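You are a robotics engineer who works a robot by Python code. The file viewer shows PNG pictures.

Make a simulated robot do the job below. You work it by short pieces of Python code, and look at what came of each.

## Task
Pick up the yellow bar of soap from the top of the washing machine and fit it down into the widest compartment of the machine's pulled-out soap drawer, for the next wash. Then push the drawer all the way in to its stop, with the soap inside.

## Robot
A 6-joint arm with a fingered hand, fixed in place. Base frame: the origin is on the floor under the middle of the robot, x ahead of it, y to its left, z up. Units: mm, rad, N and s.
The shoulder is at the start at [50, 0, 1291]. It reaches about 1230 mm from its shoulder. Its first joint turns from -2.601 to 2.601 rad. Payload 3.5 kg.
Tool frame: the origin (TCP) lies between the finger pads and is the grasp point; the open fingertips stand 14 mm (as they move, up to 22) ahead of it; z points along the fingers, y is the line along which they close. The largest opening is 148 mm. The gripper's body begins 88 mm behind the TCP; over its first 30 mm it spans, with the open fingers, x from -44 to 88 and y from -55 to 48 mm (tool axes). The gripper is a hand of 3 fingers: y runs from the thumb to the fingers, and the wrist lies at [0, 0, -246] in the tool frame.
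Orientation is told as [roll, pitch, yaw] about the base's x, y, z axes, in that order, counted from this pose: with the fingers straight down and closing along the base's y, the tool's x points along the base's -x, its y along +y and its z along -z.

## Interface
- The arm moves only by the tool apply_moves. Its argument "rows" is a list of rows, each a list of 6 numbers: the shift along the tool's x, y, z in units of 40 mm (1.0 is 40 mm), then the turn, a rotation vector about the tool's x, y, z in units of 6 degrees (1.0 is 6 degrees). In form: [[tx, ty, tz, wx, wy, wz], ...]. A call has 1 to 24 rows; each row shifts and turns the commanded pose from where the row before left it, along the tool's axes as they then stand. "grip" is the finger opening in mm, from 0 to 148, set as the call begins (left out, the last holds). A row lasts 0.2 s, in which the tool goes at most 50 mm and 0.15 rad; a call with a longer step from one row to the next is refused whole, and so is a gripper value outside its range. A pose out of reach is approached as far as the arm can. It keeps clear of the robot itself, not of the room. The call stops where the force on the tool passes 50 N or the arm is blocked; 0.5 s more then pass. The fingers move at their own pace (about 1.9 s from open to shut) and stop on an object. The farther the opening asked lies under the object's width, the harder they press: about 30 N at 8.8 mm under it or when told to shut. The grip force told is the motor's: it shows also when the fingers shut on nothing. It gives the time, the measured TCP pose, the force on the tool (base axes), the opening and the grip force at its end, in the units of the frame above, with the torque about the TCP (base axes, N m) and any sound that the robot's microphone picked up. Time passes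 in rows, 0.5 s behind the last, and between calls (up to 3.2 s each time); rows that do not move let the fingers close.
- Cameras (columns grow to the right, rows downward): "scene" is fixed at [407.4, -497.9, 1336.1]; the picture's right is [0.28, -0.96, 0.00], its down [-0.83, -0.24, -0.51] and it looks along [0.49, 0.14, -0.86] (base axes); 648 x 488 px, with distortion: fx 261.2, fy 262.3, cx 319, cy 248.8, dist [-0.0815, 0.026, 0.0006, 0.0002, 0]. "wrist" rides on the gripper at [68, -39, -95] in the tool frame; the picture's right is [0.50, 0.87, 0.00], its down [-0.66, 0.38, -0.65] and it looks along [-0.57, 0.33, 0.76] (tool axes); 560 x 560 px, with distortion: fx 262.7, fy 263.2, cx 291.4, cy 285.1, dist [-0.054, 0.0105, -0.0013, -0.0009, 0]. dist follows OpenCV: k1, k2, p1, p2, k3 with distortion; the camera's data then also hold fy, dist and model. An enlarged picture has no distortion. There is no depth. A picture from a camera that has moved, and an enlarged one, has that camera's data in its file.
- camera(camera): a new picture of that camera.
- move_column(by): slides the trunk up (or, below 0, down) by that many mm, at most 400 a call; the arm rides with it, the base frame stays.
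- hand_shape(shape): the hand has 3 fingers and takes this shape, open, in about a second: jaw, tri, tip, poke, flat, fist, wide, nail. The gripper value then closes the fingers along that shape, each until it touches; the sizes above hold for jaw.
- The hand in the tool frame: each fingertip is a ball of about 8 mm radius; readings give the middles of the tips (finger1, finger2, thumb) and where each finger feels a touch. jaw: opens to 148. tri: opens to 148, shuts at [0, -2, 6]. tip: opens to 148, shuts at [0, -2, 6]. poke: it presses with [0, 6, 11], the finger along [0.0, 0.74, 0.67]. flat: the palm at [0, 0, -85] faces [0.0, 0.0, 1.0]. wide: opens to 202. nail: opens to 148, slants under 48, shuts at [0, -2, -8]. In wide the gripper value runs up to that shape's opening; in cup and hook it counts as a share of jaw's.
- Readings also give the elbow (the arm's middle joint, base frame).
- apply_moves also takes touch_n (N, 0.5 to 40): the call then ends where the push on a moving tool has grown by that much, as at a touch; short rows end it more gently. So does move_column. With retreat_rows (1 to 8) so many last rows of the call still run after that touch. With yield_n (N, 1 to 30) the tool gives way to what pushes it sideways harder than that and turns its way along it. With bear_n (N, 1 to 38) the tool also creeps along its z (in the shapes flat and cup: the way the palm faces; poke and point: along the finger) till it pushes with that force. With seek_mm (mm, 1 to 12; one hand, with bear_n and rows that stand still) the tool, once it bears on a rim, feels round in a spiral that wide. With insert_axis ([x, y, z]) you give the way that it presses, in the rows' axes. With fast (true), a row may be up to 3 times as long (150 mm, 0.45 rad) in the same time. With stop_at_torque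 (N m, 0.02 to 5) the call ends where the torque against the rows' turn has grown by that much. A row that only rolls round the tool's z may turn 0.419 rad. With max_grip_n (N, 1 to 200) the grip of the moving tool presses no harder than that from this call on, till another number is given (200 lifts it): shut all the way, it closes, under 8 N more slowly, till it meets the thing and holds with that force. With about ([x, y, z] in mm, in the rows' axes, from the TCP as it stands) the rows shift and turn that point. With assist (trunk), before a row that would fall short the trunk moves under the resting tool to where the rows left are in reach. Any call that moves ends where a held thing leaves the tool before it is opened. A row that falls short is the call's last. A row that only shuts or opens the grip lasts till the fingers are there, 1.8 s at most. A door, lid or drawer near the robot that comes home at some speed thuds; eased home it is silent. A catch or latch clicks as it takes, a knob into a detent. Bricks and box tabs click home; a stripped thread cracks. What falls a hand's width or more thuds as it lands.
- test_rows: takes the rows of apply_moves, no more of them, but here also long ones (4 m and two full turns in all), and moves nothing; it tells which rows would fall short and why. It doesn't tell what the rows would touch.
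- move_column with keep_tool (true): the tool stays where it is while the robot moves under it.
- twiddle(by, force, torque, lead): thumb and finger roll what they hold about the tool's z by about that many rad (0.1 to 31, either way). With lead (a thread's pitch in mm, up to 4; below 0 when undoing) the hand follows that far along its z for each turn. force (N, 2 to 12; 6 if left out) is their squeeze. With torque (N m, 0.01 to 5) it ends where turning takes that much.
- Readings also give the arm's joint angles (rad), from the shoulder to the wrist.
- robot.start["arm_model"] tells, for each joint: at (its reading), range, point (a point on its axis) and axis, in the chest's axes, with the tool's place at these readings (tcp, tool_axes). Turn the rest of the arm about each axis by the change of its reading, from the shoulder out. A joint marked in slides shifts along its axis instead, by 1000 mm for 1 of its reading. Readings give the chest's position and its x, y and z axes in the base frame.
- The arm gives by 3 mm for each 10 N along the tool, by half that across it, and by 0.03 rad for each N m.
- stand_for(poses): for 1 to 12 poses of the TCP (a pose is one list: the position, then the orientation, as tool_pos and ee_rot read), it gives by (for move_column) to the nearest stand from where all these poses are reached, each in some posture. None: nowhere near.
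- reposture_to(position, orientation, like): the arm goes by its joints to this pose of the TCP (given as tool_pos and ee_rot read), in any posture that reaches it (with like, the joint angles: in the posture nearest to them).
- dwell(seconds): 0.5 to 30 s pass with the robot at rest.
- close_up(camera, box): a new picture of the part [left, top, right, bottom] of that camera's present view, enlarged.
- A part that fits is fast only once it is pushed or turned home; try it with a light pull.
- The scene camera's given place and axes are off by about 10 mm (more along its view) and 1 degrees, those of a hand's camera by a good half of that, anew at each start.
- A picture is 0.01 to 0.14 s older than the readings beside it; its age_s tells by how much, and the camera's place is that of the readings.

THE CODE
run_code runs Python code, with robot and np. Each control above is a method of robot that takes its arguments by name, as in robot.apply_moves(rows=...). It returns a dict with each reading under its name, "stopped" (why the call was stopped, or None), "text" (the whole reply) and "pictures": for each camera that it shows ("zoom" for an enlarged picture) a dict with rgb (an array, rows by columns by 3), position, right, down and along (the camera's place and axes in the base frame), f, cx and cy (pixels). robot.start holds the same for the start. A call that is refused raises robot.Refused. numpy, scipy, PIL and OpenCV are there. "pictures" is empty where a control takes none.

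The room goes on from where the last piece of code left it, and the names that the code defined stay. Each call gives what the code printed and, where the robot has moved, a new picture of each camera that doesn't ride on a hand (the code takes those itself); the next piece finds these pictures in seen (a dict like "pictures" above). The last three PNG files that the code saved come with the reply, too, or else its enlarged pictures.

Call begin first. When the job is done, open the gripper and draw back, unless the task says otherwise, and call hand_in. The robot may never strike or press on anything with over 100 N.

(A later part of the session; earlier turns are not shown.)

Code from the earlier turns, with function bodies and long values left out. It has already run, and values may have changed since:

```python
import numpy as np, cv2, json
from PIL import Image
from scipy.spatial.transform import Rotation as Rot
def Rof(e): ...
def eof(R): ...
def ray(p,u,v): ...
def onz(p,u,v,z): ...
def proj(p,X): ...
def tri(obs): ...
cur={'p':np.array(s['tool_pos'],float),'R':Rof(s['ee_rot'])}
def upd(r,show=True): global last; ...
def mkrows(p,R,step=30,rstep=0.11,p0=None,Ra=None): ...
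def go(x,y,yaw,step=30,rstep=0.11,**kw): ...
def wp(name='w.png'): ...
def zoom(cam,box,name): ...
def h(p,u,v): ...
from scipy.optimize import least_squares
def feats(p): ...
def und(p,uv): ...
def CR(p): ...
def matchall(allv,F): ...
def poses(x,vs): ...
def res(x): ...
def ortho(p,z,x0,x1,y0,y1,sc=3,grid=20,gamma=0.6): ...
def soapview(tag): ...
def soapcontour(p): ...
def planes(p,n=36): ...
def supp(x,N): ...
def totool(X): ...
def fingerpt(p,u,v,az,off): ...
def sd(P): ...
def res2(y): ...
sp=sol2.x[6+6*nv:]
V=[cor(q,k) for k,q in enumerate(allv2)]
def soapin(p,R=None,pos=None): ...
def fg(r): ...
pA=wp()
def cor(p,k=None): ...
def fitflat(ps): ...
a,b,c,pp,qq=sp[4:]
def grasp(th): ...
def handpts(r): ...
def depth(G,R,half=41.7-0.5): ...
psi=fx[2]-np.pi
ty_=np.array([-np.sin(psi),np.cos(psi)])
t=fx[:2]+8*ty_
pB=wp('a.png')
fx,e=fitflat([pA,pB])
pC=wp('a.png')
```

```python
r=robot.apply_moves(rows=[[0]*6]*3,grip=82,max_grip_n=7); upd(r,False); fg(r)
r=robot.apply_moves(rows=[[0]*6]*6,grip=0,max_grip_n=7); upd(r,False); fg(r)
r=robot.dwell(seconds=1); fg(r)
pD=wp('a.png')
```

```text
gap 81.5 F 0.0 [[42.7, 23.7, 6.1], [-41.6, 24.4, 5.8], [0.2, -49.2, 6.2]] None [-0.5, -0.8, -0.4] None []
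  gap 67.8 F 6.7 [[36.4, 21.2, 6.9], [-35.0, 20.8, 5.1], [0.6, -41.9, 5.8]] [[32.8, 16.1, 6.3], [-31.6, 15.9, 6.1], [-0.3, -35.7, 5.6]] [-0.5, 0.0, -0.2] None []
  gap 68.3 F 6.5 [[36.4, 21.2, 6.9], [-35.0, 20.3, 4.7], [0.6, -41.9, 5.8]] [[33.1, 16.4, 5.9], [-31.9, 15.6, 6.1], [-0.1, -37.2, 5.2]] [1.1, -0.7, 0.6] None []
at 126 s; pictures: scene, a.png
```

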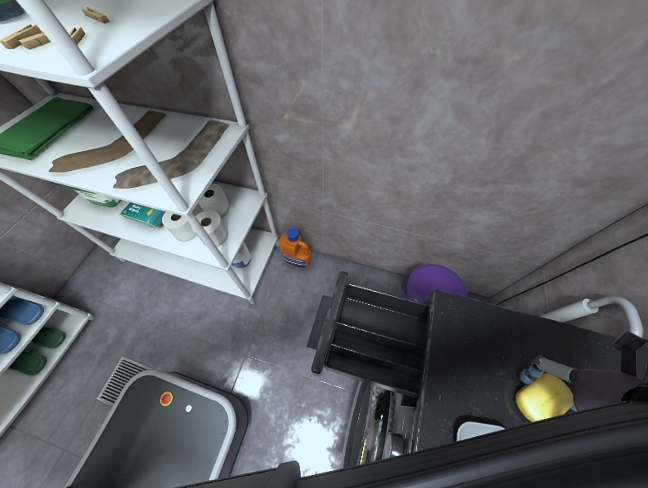

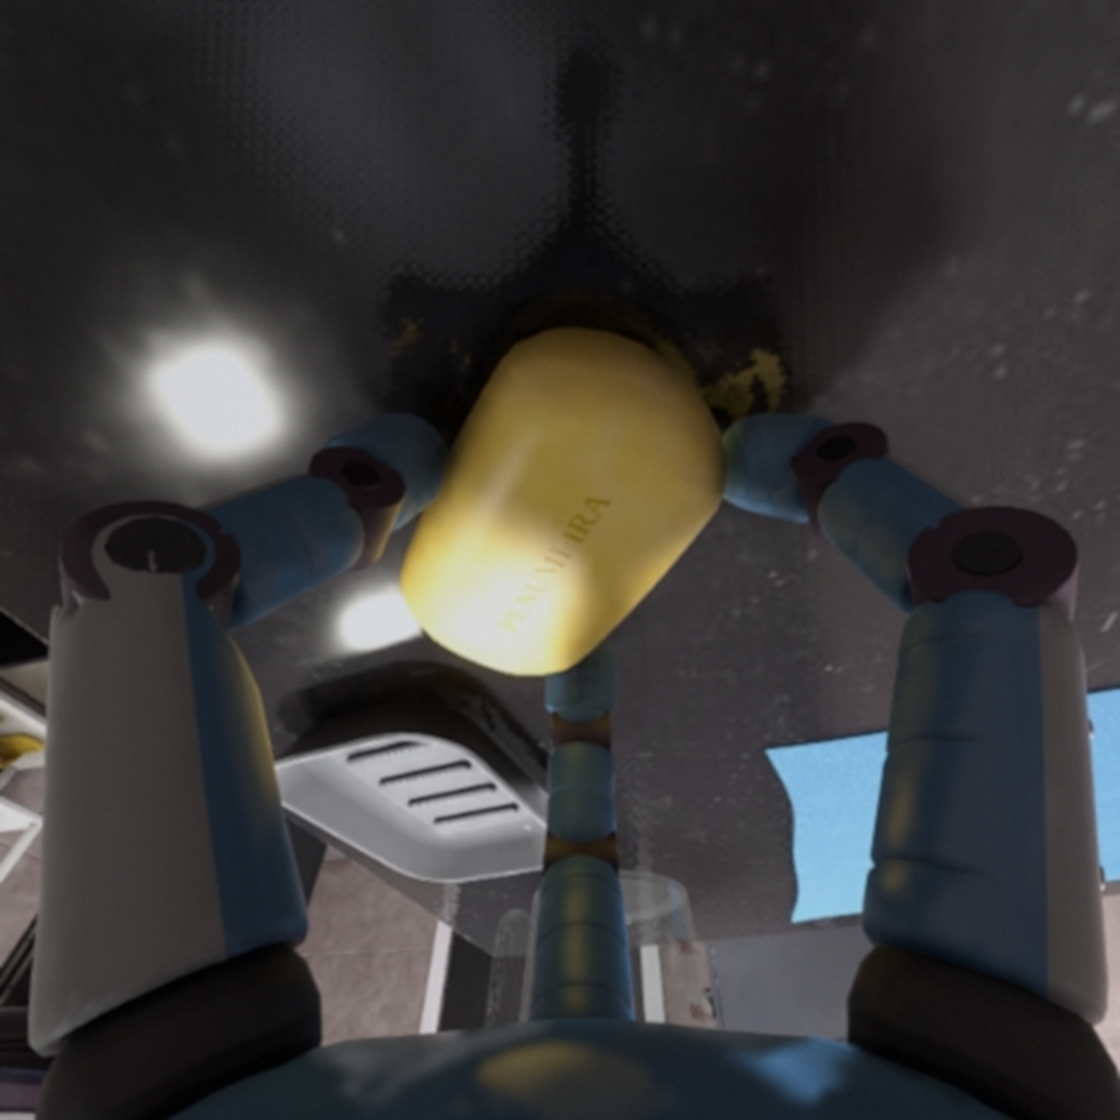

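```python
r=robot.apply_moves(rows=[[0]*6]*4,grip=0,max_grip_n=12); upd(r,False); fg(r)
pD=wp('a.png')
r=upd(robot.move_column(by=15)); fg(r)
r=robot.dwell(seconds=2); fg(r); print(r.get('mean force'))
pE=wp('b.png')
def fitheld(p,x0=(0,-8,7,0,0,0)):
    pc=cor(p);PL=planes(pc,48)
    N=PL[:,:3]@cur['R'];d=PL[:,3]-PL[:,:3]@cur['p']
    def rs(x):
        Rs=Rot.from_rotvec(x[3:]).as_matrix()
        return np.r_[supp([0,0,0,0,*sp[4:]],N@Rs)+N@x[:3]-d,(x[:3]-x0[:3])/4,x[3:5]*10]
    g=least_squares(rs,np.array(x0,float),loss='soft_l1');return g.x[:3],np.degrees(g.x[3:])
print(fitheld(pE))
print(soapcontour(pD).mean(0),soapcontour(pE).mean(0))
```

```text
gap 66.8 F 11.7 [[35.8, 19.9, 6.2], [-35.0, 20.3, 4.7], [0.6, -41.9, 5.8]] [[32.1, 16.7, 6.2], [-31.8, 15.4, 6.1], [0.2, -37.4, 4.8]] [-0.3, 0.7, 0.8] None []
{'stopped': None, 'time_s': 127.2, 'tool_pos': [490.6, -865.3, 887.0], 'ee_rot': [0.006, -0.003, 2.354], 'force': [-0.3, 0.8, -1.5], 'torque': [-0.02, 0.03, 0.02], 'finger_gap': 66.8, 'gripper_force': 11.6, 'joint angles': [1.1, 0.0, 0.267, 0.264, -0.005, -1.571, 1.26]}
  gap 66.8 F 11.6 [[35.8, 19.9, 6.2], [-35.0, 20.3, 4.7], [0.6, -41.9, 5.8]] [[31.7, 16.3, 5.7], [-32.6, 15.2, 6.2], [-0.1, -36.9, 5.0]] [-0.3, 0.8, -1.5] None []
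  gap 66.6 F 11.7 [[35.8, 19.9, 6.2], [-35.7, 18.7, 5.5], [0.6, -41.9, 5.8]] [[32.1, 14.9, 5.5], [-32.0, 14.8, 6.3], [0.6, -37.4, 4.4]] [-0.5, -0.3, -1.5] None []
[0.03, -0.08, -1.09]
(array([ -1.3, -11.3,   8.6]), array([-6. ,  2.3, -1. ]))
[276.3 253.6] [277.1 251. ]
at 129 s; pictures: scene, a.png, b.png
```

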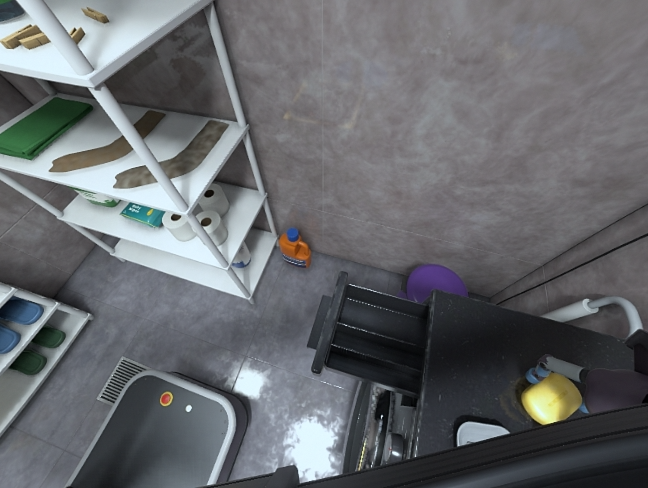

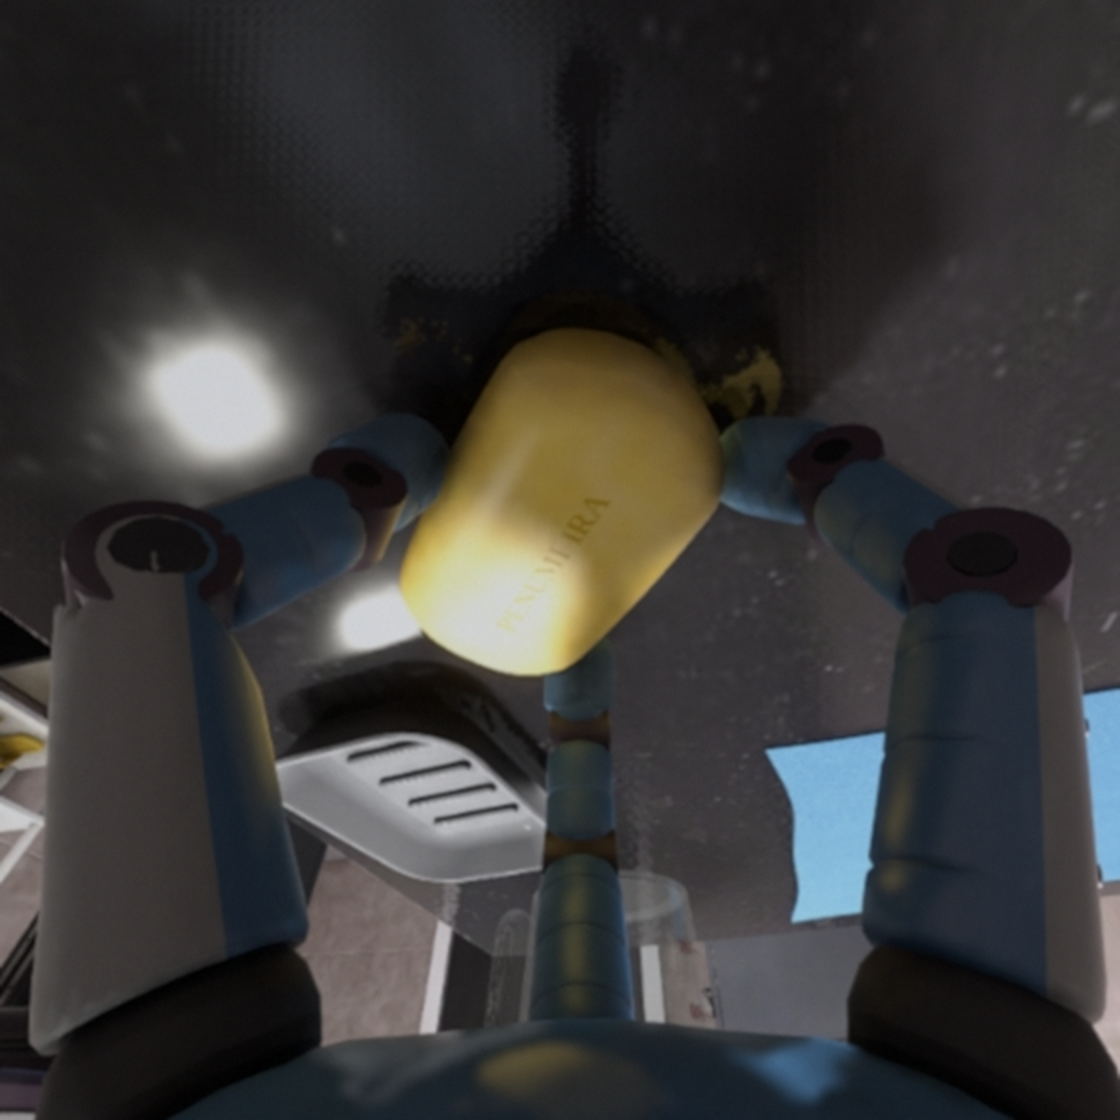

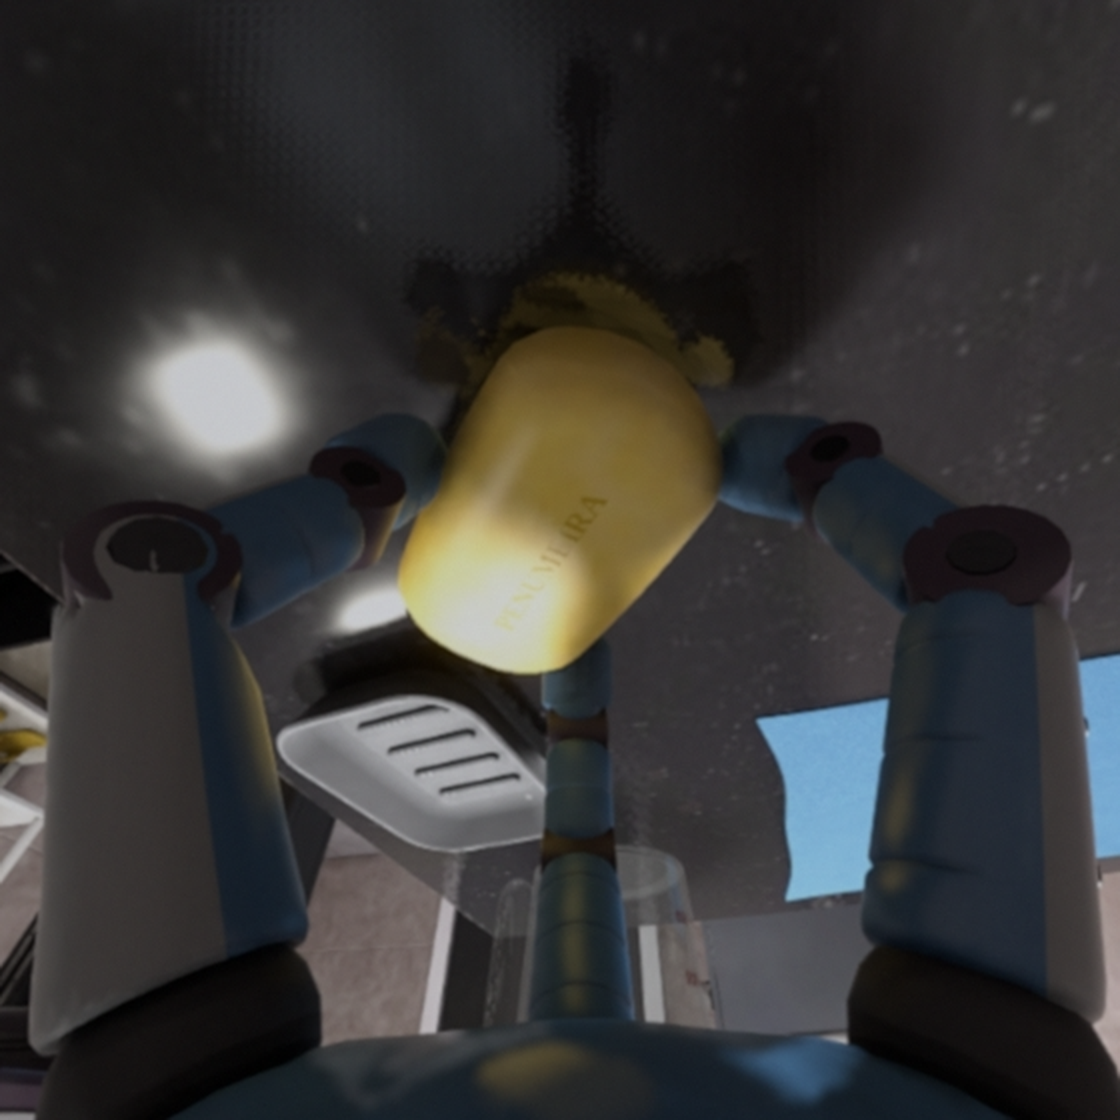

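```python
G=(np.eye(3),np.array([0,-9.7,7.3]),41.5)
for half in (41.2,40.2):
  for lim in (25,30,35,40):
    best=(-99,)
    for yw in range(55,126,3):
        for tx in range(-lim,1,5):
            for ty in range(-25,26,3):
                R=Rot.from_euler('xy',[tx,ty],degrees=True).as_matrix()@Rof([0,0,np.radians(yw)])
                L=R@G[0][:,0]
                if abs(L[0])>np.tan(np.radians(20))*abs(L[1]): continue
                d,x=depth(G,R,half)
                if d>best[0]:
                    low=supp([0,0,0,0,a,b,c,pp,qq],np.array([[0,0,1.]])@R@G[0])[0]
                    best=(d,x,yw,tx,ty,low,np.degrees(np.arctan(L[0]/L[1])),supp([0,0,0,0,a,b,c,pp,qq],np.array([[1.,0,0]])@R)[0])
    print(half,lim,np.round(best,1).tolist())
ims=[ortho(q,809.5,470,650,-700,-470,sc=3,grid=10) for q in (V[1],V[2],V[5],V[12])]
Image.fromarray(np.vstack([np.hstack(ims[:2]),np.hstack(ims[2:])])).save('o.png')
```

```text
41.2 25 [13.3, -10.0, 70.0, -25.0, 14.0, 28.4, 15.5, 31.2]
41.2 30 [14.3, -9.4, 67.0, -30.0, 14.0, 30.4, 18.6, 31.8]
41.2 35 [14.8, -9.7, 67.0, -35.0, 14.0, 32.5, 18.4, 31.5]
41.2 40 [15.7, -9.3, 70.0, -40.0, 11.0, 34.2, 17.0, 30.8]
40.2 25 [11.9, -8.6, 73.0, -25.0, 11.0, 27.7, 13.6, 30.6]
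40.2 30 [13.1, -8.9, 70.0, -30.0, 11.0, 29.9, 16.8, 31.3]
40.2 35 [14.7, -9.1, 70.0, -35.0, 11.0, 32.1, 16.8, 31.1]
40.2 40 [14.7, -9.1, 70.0, -35.0, 11.0, 32.1, 16.8, 31.1]
at 129 s; pictures: o.png
```

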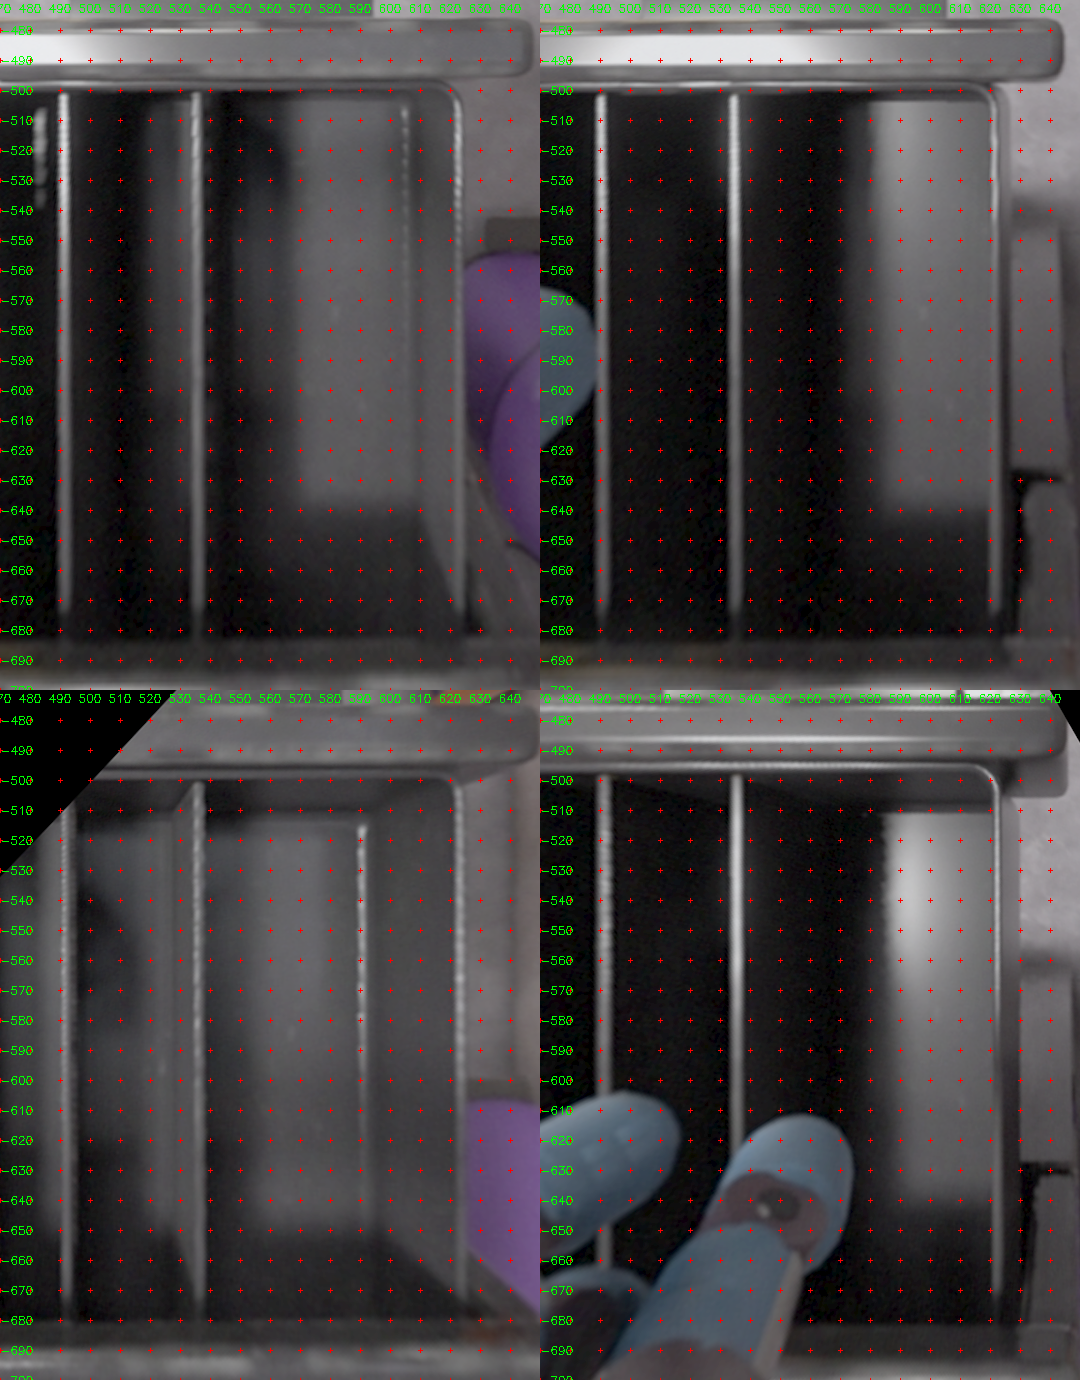

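```python
Rrel=Rot.from_euler('xy',[-30,11],degrees=True).as_matrix()@Rof([0,0,np.radians(72)])
Sc=np.array([570.8,-606,797.]);Trel=Sc-Rrel@G[1]
print('TCP',Trel,'wrist',Trel+Rrel@[0,0,-246],'cam',Trel+Rrel@[68,-39,-95],depth(G,Rrel,40.2))
P,Rr=handpts(44);W=Trel+P@Rrel.T
lo=W[:,2]-Rr<826
print('low finger parts y range',(W[lo,1]-Rr[lo]).min(),(W[lo,1]+Rr[lo]).max(),'tips',W[[0,42,84]])
body=np.array([[50*np.cos(u),55*np.sin(u),z] for u in np.linspace(0,6.28,24) for z in (-85,-110,-136)])@Rrel.T+Trel
print('body lowest',body[body[:,2].argmin()],'miny',body[:,1].min())
def rowsw(xy,R,step=20,rstep=0.08):
    Ra=cur['R'];p0=cur['p'];w0=p0-246*Ra[:,2]
    w1=np.r_[np.array(xy)-246*R[:2,2],w0[2]]
    rv=Rot.from_matrix(Ra.T@R).as_rotvec()
    n=max(1,int(np.ceil(max(np.linalg.norm(np.array(xy)-p0[:2])/step,np.linalg.norm(rv)/rstep))))
    rows=[];pp_=p0;Rc=Ra
    for i in range(1,n+1):
        Rn=Ra@Rot.from_rotvec(rv*i/n).as_matrix()
        pn=np.r_[p0[:2]+(np.array(xy)-p0[:2])*i/n,w0[2]+246*Rn[2,2]]
        rows.append([float(v) for v in np.r_[Rc.T@(pn-pp_)/40,rv/n/np.radians(6)]]);pp_=pn;Rc=Rn
    return rows
def gow(xy,R,step=20,rstep=0.08,**kw):
    rows=rowsw(xy,R,step,rstep)
    t=robot.test_rows(rows=rows[:24])['text']
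    if 'would fall short' in t: print(t); return None
    for i in range(0,len(rows),24):
        r=upd(robot.apply_moves(rows=rows[i:i+24],**kw))
        if r['stopped']: break
    return r
r=upd(robot.move_column(by=12)); fg(r)
r=gow([568,-600],Rof([0,0,np.radians(72)]),step=14); fg(r)
pF=wp('a.png');print(fitheld(pF))
```

```text
TCP [ 562.7 -599.8  803.5] wrist [ 603.3 -476.8 1012.6] cam [ 601.5 -618.7  918.8] (np.float64(13.160465421416848), np.float64(-8.561799894914204))
low finger parts y range -636.2514198533848 -511.0653666006872 tips [[ 532.4 -628.3  819.1]
 [ 548.6 -565.5  779. ]
 [ 604.  -614.5  797.1]]
body lowest [ 594.4 -518.4  849.5] miny -600.8891784470766
{'stopped': None, 'time_s': 130.0, 'tool_pos': [489.3, -865.9, 898.6], 'ee_rot': [0.006, -0.003, 2.354], 'force': [-0.6, -0.7, -0.6], 'torque': [-0.02, 0.02, 0.02], 'finger_gap': 66.5, 'gripper_force': 11.8, 'joint angles': [1.1, 0.0, 0.267, 0.264, -0.005, -1.571, 1.26]}
  gap 66.5 F 11.8 [[34.9, 19.2, 6.1], [-35.7, 18.7, 5.5], [0.6, -41.9, 5.8]] [[31.5, 15.6, 6.1], [-31.7, 14.5, 6.2], [0.0, -36.9, 5.3]] [-0.6, -0.7, -0.6] None []
{'stopped': None, 'time_s': 134.7, 'tool_pos': [570.9, -599.2, 898.4], 'ee_rot': [-0.002, -0.005, 1.255], 'force': [-0.1, 0.7, -1.6], 'torque': [-0.03, 0.01, 0.05], 'finger_gap': 67.0, 'gripper_force': 12.2, 'joint angles': [0.857, 0.0, 0.178, 0.175, 0.003, -1.571, 2.602]}
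  gap 67.0 F 12.2 [[35.4, 18.8, 4.7], [-35.7, 18.7, 5.5], [-0.1, -42.6, 6.5]] [[32.6, 13.6, 5.7], [-31.8, 14.1, 6.1], [0.1, -37.2, 4.6]] [-0.1, 0.7, -1.6] None []
(array([ -1.9, -10.2,   8.3]), array([-4.7,  0.2,  0.6]))
at 135 s; pictures: scene, a.png
```

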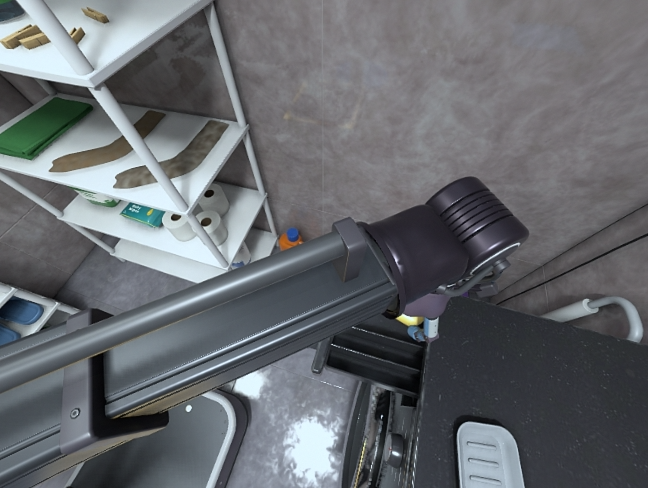

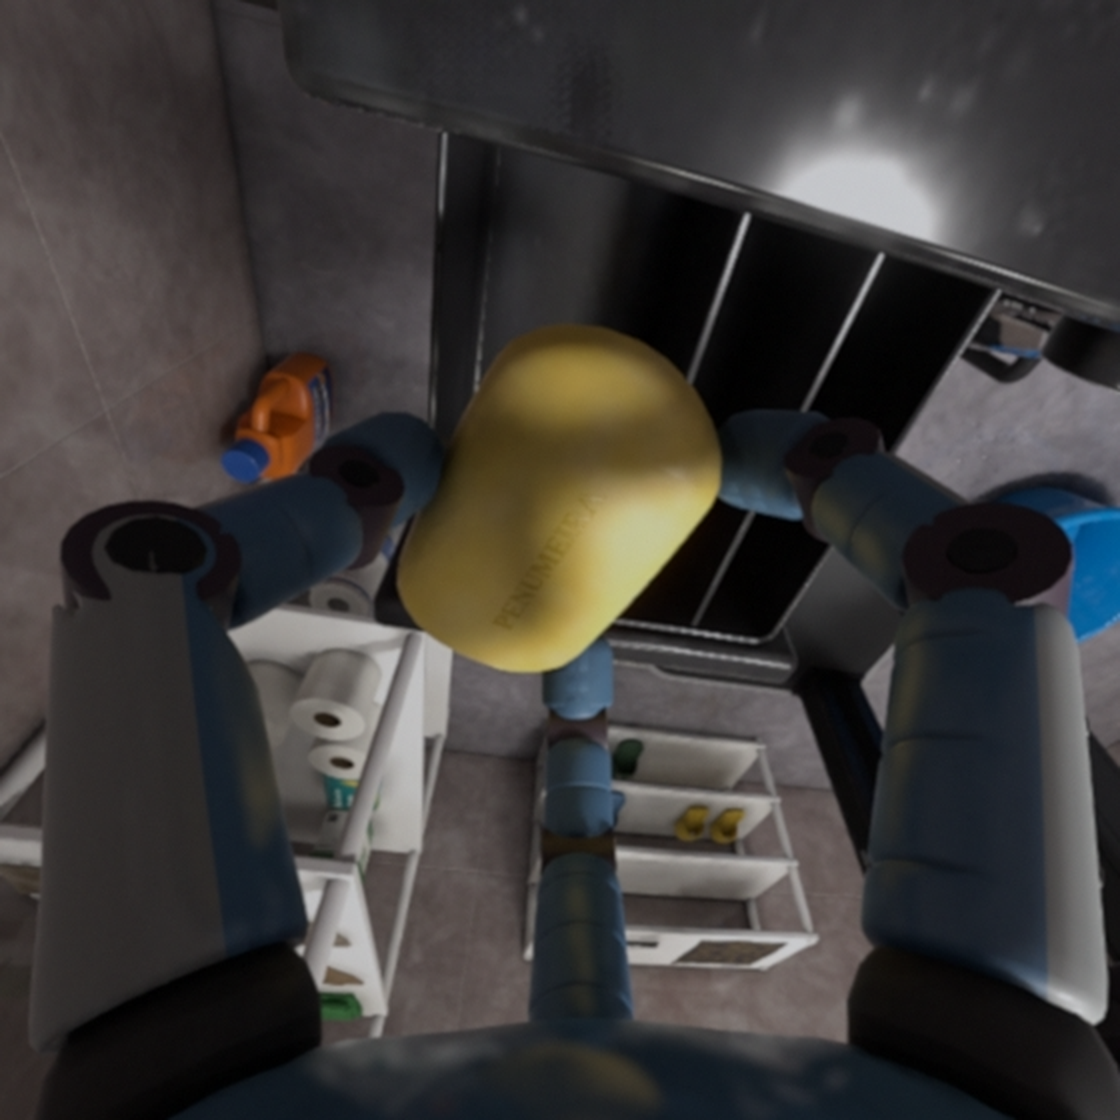

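```python
r=upd(robot.move_column(by=-52,touch_n=3))
r=gow(Trel[:2],Rrel,rstep=0.05); fg(r)
r=upd(robot.move_column(by=850-cur['p'][2],touch_n=3))
r=robot.dwell(seconds=0.7);upd(r);fg(r)
pG=wp('a.png');print(fitheld(pG))
print('target',Trel,eof(Rrel).round(3).tolist())
Image.fromarray(ortho(cor(pG),809.5,470,680,-700,-470,sc=4,grid=10)).save('o.png')
```

```text
{'stopped': None, 'time_s': 138.4, 'tool_pos': [570.7, -599.8, 847.7], 'ee_rot': [-0.002, -0.003, 1.254], 'force': [0.5, -0.3, -0.5], 'torque': [0.0, 0.0, -0.03], 'finger_gap': 67.3, 'gripper_force': 11.9, 'joint angles': [0.857, 0.0, 0.178, 0.175, 0.003, -1.573, 2.601]}
{'stopped': None, 'time_s': 141.5, 'tool_pos': [561.0, -598.9, 882.7], 'ee_rot': [0.034, 0.556, 1.319], 'force': [0.1, 0.1, -2.4], 'torque': [-0.04, 0.02, 0.0], 'finger_gap': 67.3, 'gripper_force': 11.5, 'joint angles': [0.71, 0.0, 0.147, 0.143, -0.522, -1.365, 2.747]}
  gap 67.3 F 11.5 [[36.2, 18.1, 4.4], [-35.1, 18.6, 6.4], [-0.1, -42.6, 6.5]] [[33.3, 14.4, 6.8], [-32.1, 14.2, 5.9], [0.4, -38.5, 4.3]] [0.1, 0.1, -2.4] None []
{'stopped': None, 'time_s': 144.2, 'tool_pos': [560.1, -598.2, 850.7], 'ee_rot': [0.034, 0.556, 1.32], 'force': [-0.5, -0.4, -0.8], 'torque': [0.05, 0.01, -0.02], 'finger_gap': 67.3, 'gripper_force': 11.8, 'joint angles': [0.712, 0.0, 0.147, 0.143, -0.52, -1.367, 2.745]}
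{'stopped': None, 'time_s': 144.9, 'tool_pos': [560.1, -598.2, 850.6], 'ee_rot': [0.034, 0.556, 1.32], 'force': [0.7, 0.0, -1.4], 'torque': [0.01, -0.02, -0.02], 'finger_gap': 67.3, 'gripper_force': 12.2, 'joint angles': [0.712, 0.0, 0.147, 0.143, -0.52, -1.367, 2.745]}
  gap 67.3 F 12.2 [[36.2, 18.1, 4.4], [-35.1, 18.6, 6.4], [-0.1, -42.6, 6.5]] [[32.3, 13.8, 6.0], [-32.0, 14.6, 6.0], [0.2, -38.0, 4.9]] [0.7, 0.0, -1.4] None []
(array([ -1.5, -12.3,   8.7]), array([-1.8, -2.1, -1. ]))
target [ 562.7 -599.8  803.5] [0.035, 0.554, 1.318]
at 145 s; pictures: scene, a.png, o.png
```

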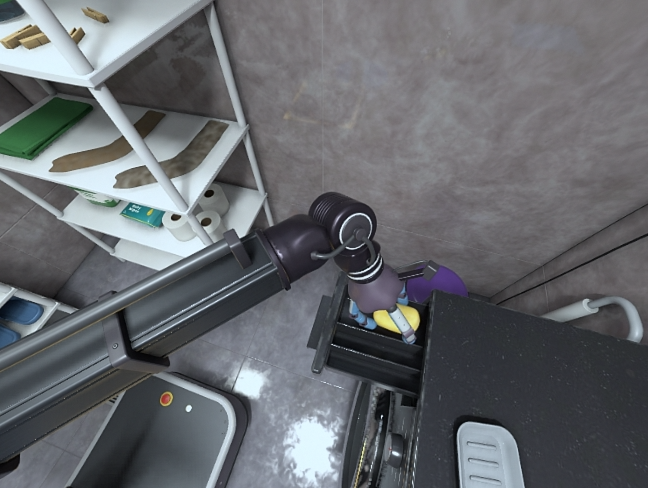

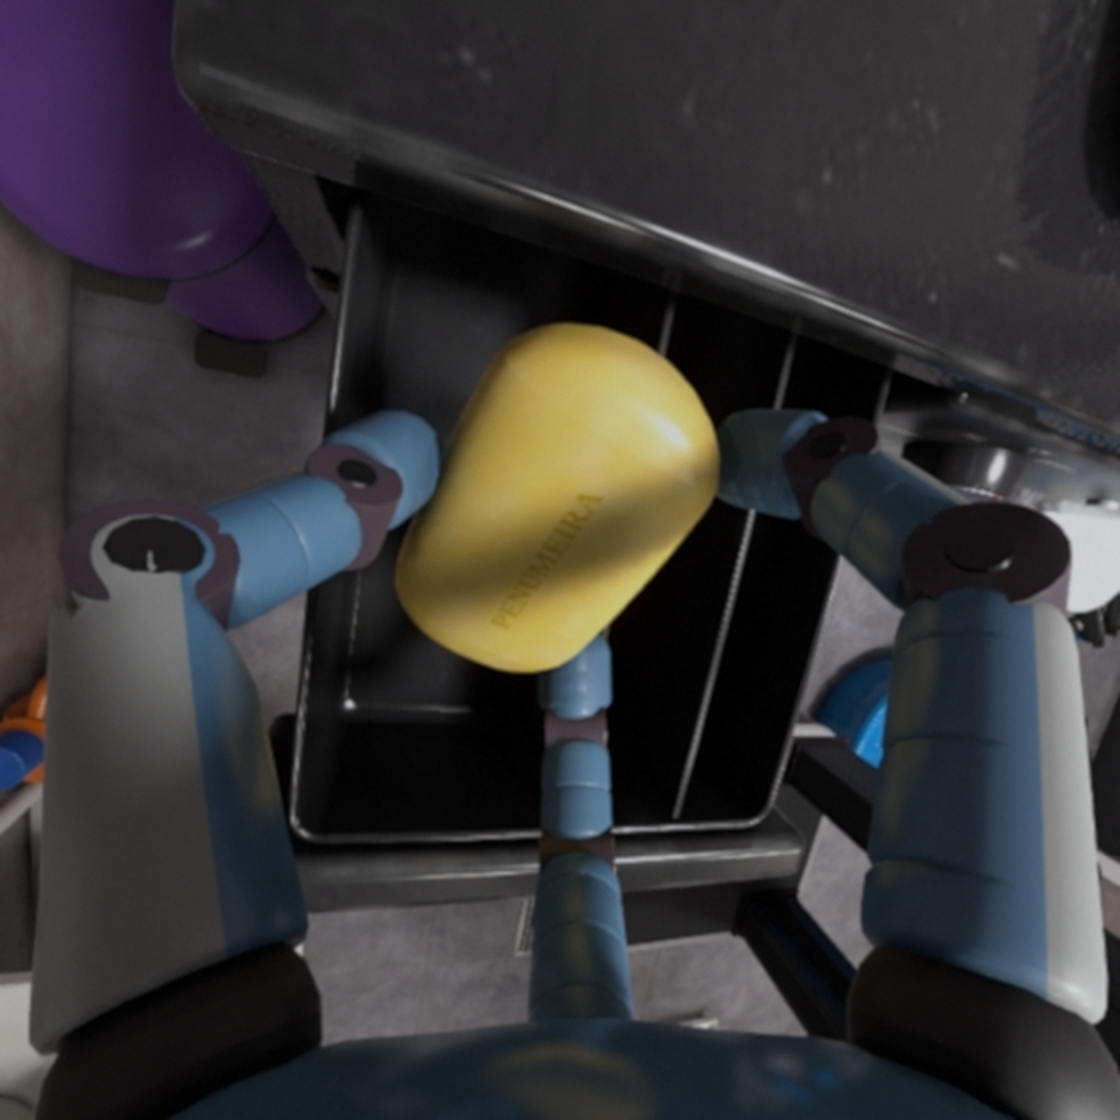

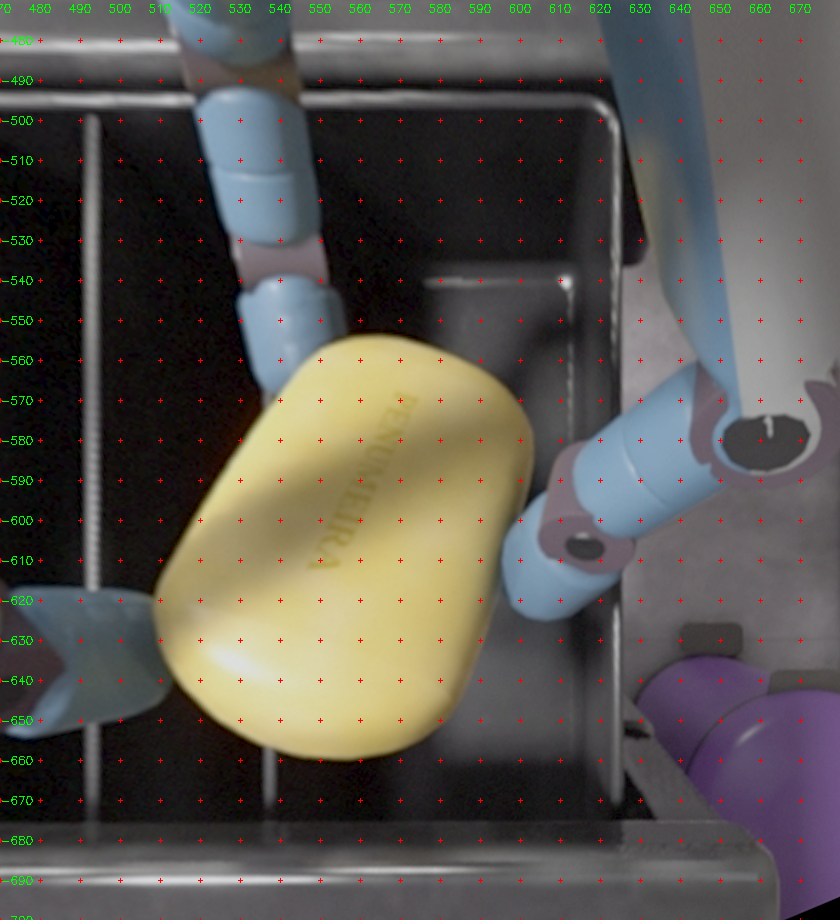

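```python
def shift(dx,dy,n=1,**kw):
    d=cur['R'].T@np.array([dx,dy,0.])/40/n
    return upd(robot.apply_moves(rows=[[float(v) for v in d]+[0,0,0]]*n,**kw))
shift(4.5,-2)
r=upd(robot.move_column(by=-28,touch_n=2)); fg(r)
r=robot.dwell(seconds=0.7);upd(r);print(r.get('mean force'))
pH=wp('a.png')
zs=zoom('scene',[330,270,450,360],'z.png')
```

```text
{'stopped': None, 'time_s': 145.5, 'tool_pos': [564.8, -600.6, 850.8], 'ee_rot': [0.035, 0.555, 1.32], 'force': [0.4, 0.3, -1.6], 'torque': [0.0, 0.02, -0.02], 'finger_gap': 67.3, 'gripper_force': 11.7, 'joint angles': [0.71, 0.0, 0.148, 0.145, -0.52, -1.367, 2.747]}
{'stopped': None, 'time_s': 147.8, 'tool_pos': [565.0, -601.1, 823.1], 'ee_rot': [0.035, 0.556, 1.319], 'force': [-0.9, 1.4, -0.7], 'torque': [0.0, 0.04, -0.03], 'finger_gap': 67.3, 'gripper_force': 11.9, 'joint angles': [0.71, 0.0, 0.148, 0.145, -0.52, -1.367, 2.747]}
  gap 67.3 F 11.9 [[36.2, 18.1, 4.4], [-35.1, 18.6, 6.4], [-0.1, -42.6, 6.5]] [[32.9, 13.9, 6.7], [-31.9, 14.3, 6.2], [1.1, -37.4, 5.3]] [-0.9, 1.4, -0.7] None []
{'stopped': None, 'time_s': 148.5, 'tool_pos': [565.0, -601.1, 823.0], 'ee_rot': [0.035, 0.556, 1.319], 'force': [0.5, -0.4, -0.8], 'torque': [-0.01, 0.0, 0.01], 'finger_gap': 67.3, 'gripper_force': 12.0, 'joint angles': [0.71, 0.0, 0.148, 0.145, -0.52, -1.367, 2.747]}
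[-0.07, 0.1, -0.94]
at 149 s; pictures: scene, a.png, z.png
```

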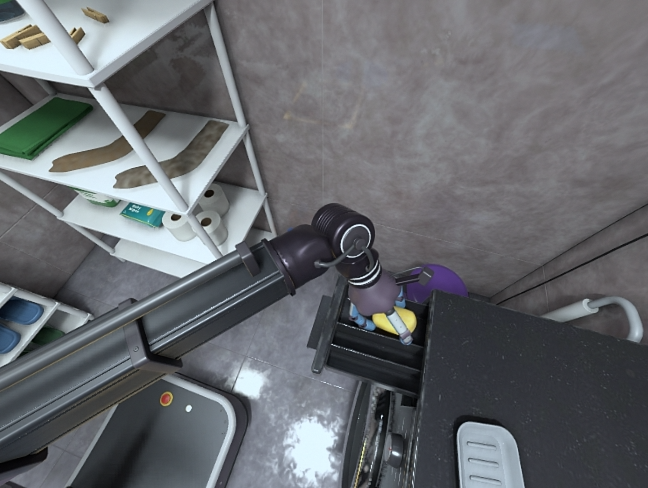

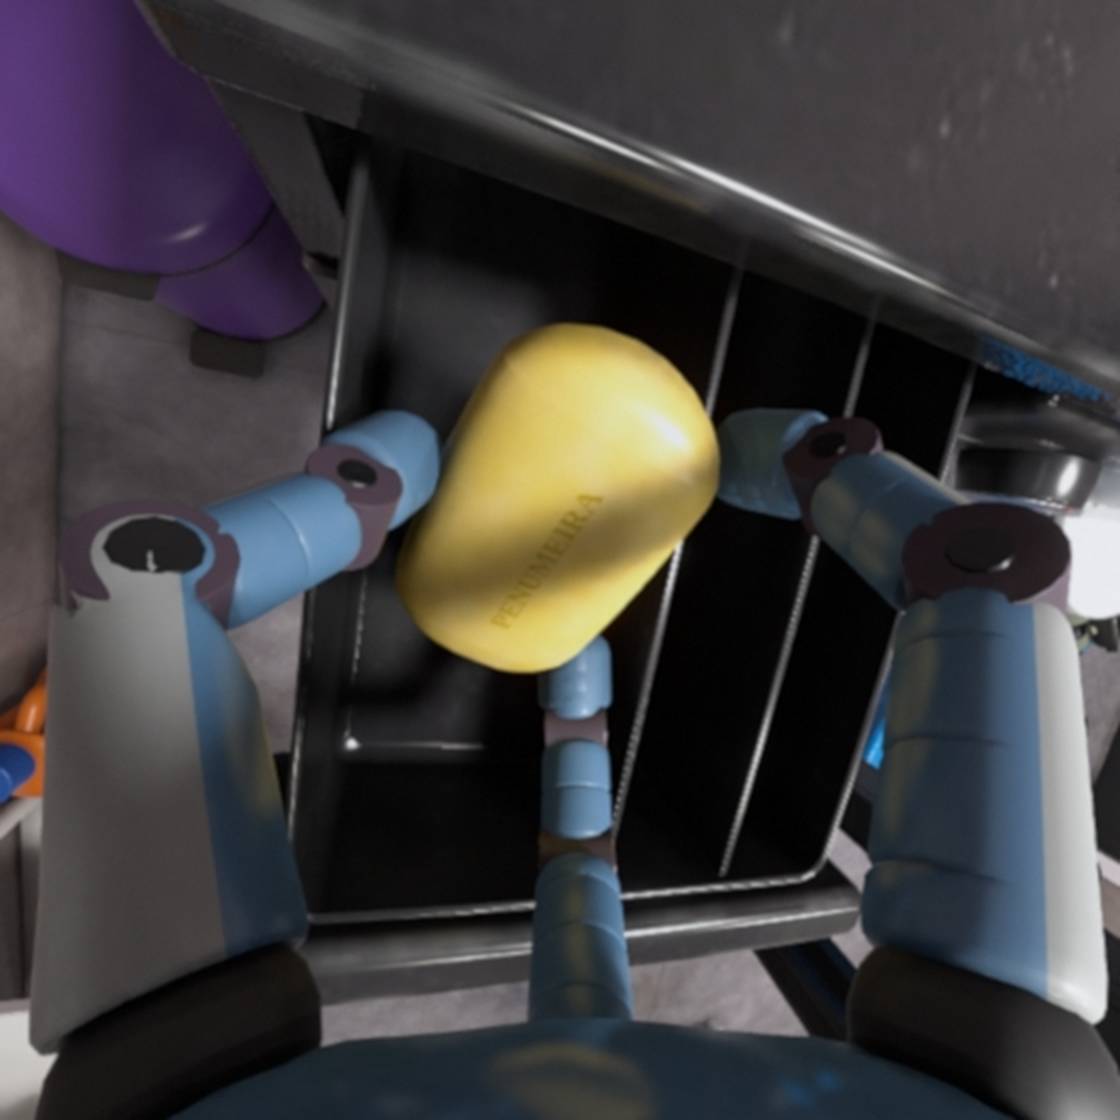

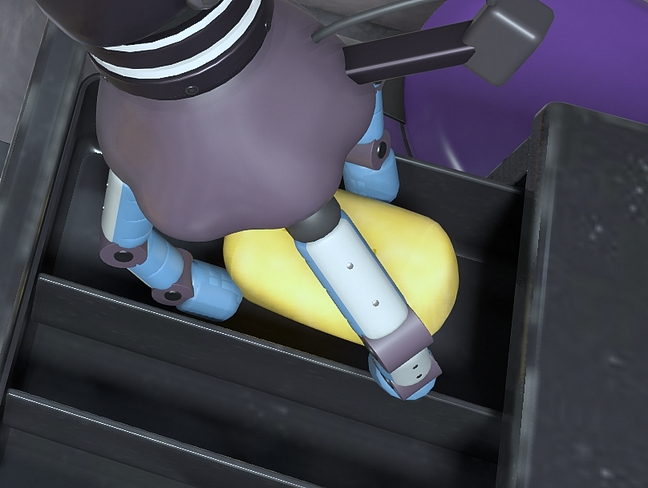

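```python
r=upd(robot.move_column(by=-20,touch_n=1.5)); fg(r)
r=robot.dwell(seconds=0.7);upd(r);print(r.get('mean force'));fg(r)
pH=wp('a.png')
zs=zoom('scene',[330,270,450,360],'z.png')
```

```text
{'stopped': 'the force on the tool changed by as much as was asked; the commanded pose is now the measured one', 'time_s': 150.2, 'tool_pos': [565.3, -600.0, 812.0], 'ee_rot': [0.033, 0.557, 1.32], 'force': [-0.3, 0.6, -0.4], 'torque': [0.0, -0.02, 0.0], 'finger_gap': 67.3, 'gripper_force': 11.6, 'joint angles': [0.71, 0.0, 0.148, 0.145, -0.52, -1.365, 2.747]}
  gap 67.3 F 11.6 [[35.7, 18.4, 6.4], [-35.1, 18.6, 6.4], [-0.1, -42.6, 6.5]] [[32.6, 13.9, 5.2], [-31.8, 13.7, 6.6], [-0.6, -37.9, 5.3]] [-0.3, 0.6, -0.4] the force on the tool changed by as much as was asked; the commanded pose is now the measured one []
{'stopped': None, 'time_s': 150.9, 'tool_pos': [565.4, -600.0, 812.0], 'ee_rot': [0.035, 0.555, 1.32], 'force': [-0.9, -0.4, -0.8], 'torque': [0.02, 0.02, -0.01], 'finger_gap': 67.3, 'gripper_force': 11.7, 'joint angles': [0.71, 0.0, 0.148, 0.145, -0.52, -1.367, 2.747]}
[-0.03, -0.25, -1.22]
  gap 67.3 F 11.7 [[35.7, 18.4, 6.4], [-35.1, 18.6, 6.4], [-0.1, -42.6, 6.5]] [[33.2, 13.6, 6.1], [-32.5, 13.4, 5.9], [0.2, -38.5, 4.1]] [-0.9, -0.4, -0.8] None []
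at 151 s; pictures: scene, a.png, z.png
```

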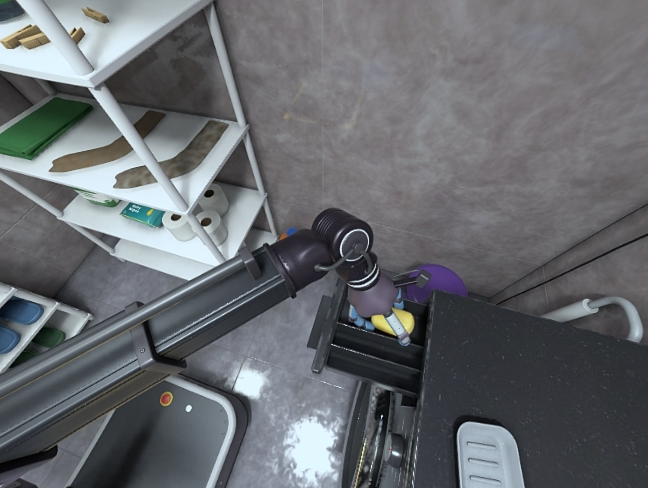

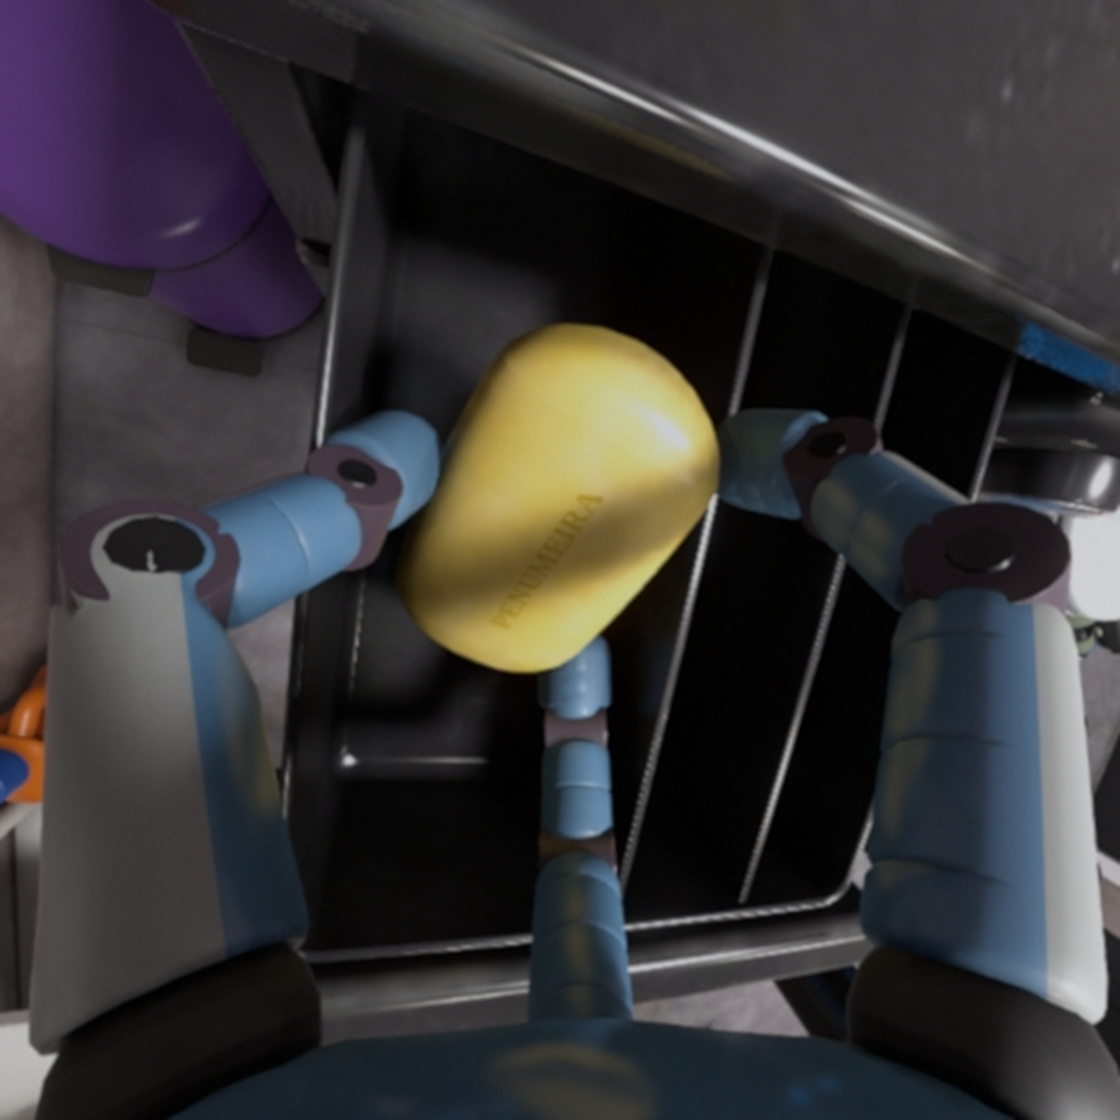

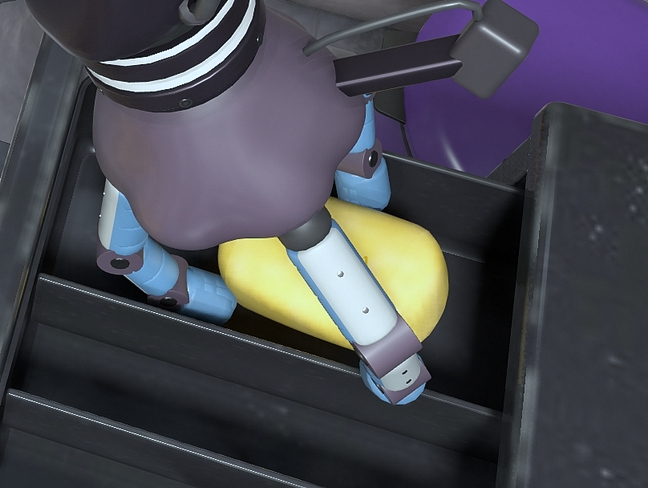

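```python
r=upd(robot.move_column(by=-9,touch_n=2.5)); fg(r)
r=robot.dwell(seconds=0.7);upd(r);print(r.get('mean force'));fg(r)
pH=wp('a.png')
zs=zoom('scene',[330,270,450,360],'z.png')
```

```text
{'stopped': 'the force on the tool changed by as much as was asked; the commanded pose is now the measured one', 'time_s': 151.8, 'tool_pos': [565.3, -601.6, 811.1], 'ee_rot': [0.031, 0.555, 1.319], 'force': [-0.3, 0.2, -0.2], 'torque': [0.0, -0.02, -0.06], 'finger_gap': 67.2, 'gripper_force': 12.1, 'joint angles': [0.71, 0.0, 0.148, 0.145, -0.518, -1.365, 2.747]}
  gap 67.2 F 12.1 [[35.7, 18.4, 6.4], [-35.1, 18.6, 6.4], [-0.1, -42.6, 6.5]] [[33.3, 14.4, 5.7], [-32.0, 13.5, 5.5], [-0.7, -38.4, 5.9]] [-0.3, 0.2, -0.2] the force on the tool changed by as much as was asked; the commanded pose is now the measured one []
{'stopped': None, 'time_s': 152.5, 'tool_pos': [565.5, -601.6, 811.2], 'ee_rot': [0.033, 0.555, 1.321], 'force': [-0.3, 0.2, 0.3], 'torque': [0.01, -0.03, 0.02], 'finger_gap': 67.2, 'gripper_force': 12.3, 'joint angles': [0.71, 0.0, 0.148, 0.145, -0.518, -1.367, 2.747]}
[-1.0, -0.23, -0.2]
  gap 67.2 F 12.3 [[35.7, 18.4, 6.4], [-35.1, 18.6, 6.4], [-0.1, -42.6, 6.5]] [[33.7, 14.3, 6.4], [-32.0, 14.1, 5.5], [0.2, -37.8, 5.2]] [-0.3, 0.2, 0.3] None []
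at 153 s; pictures: scene, a.png, z.png
```

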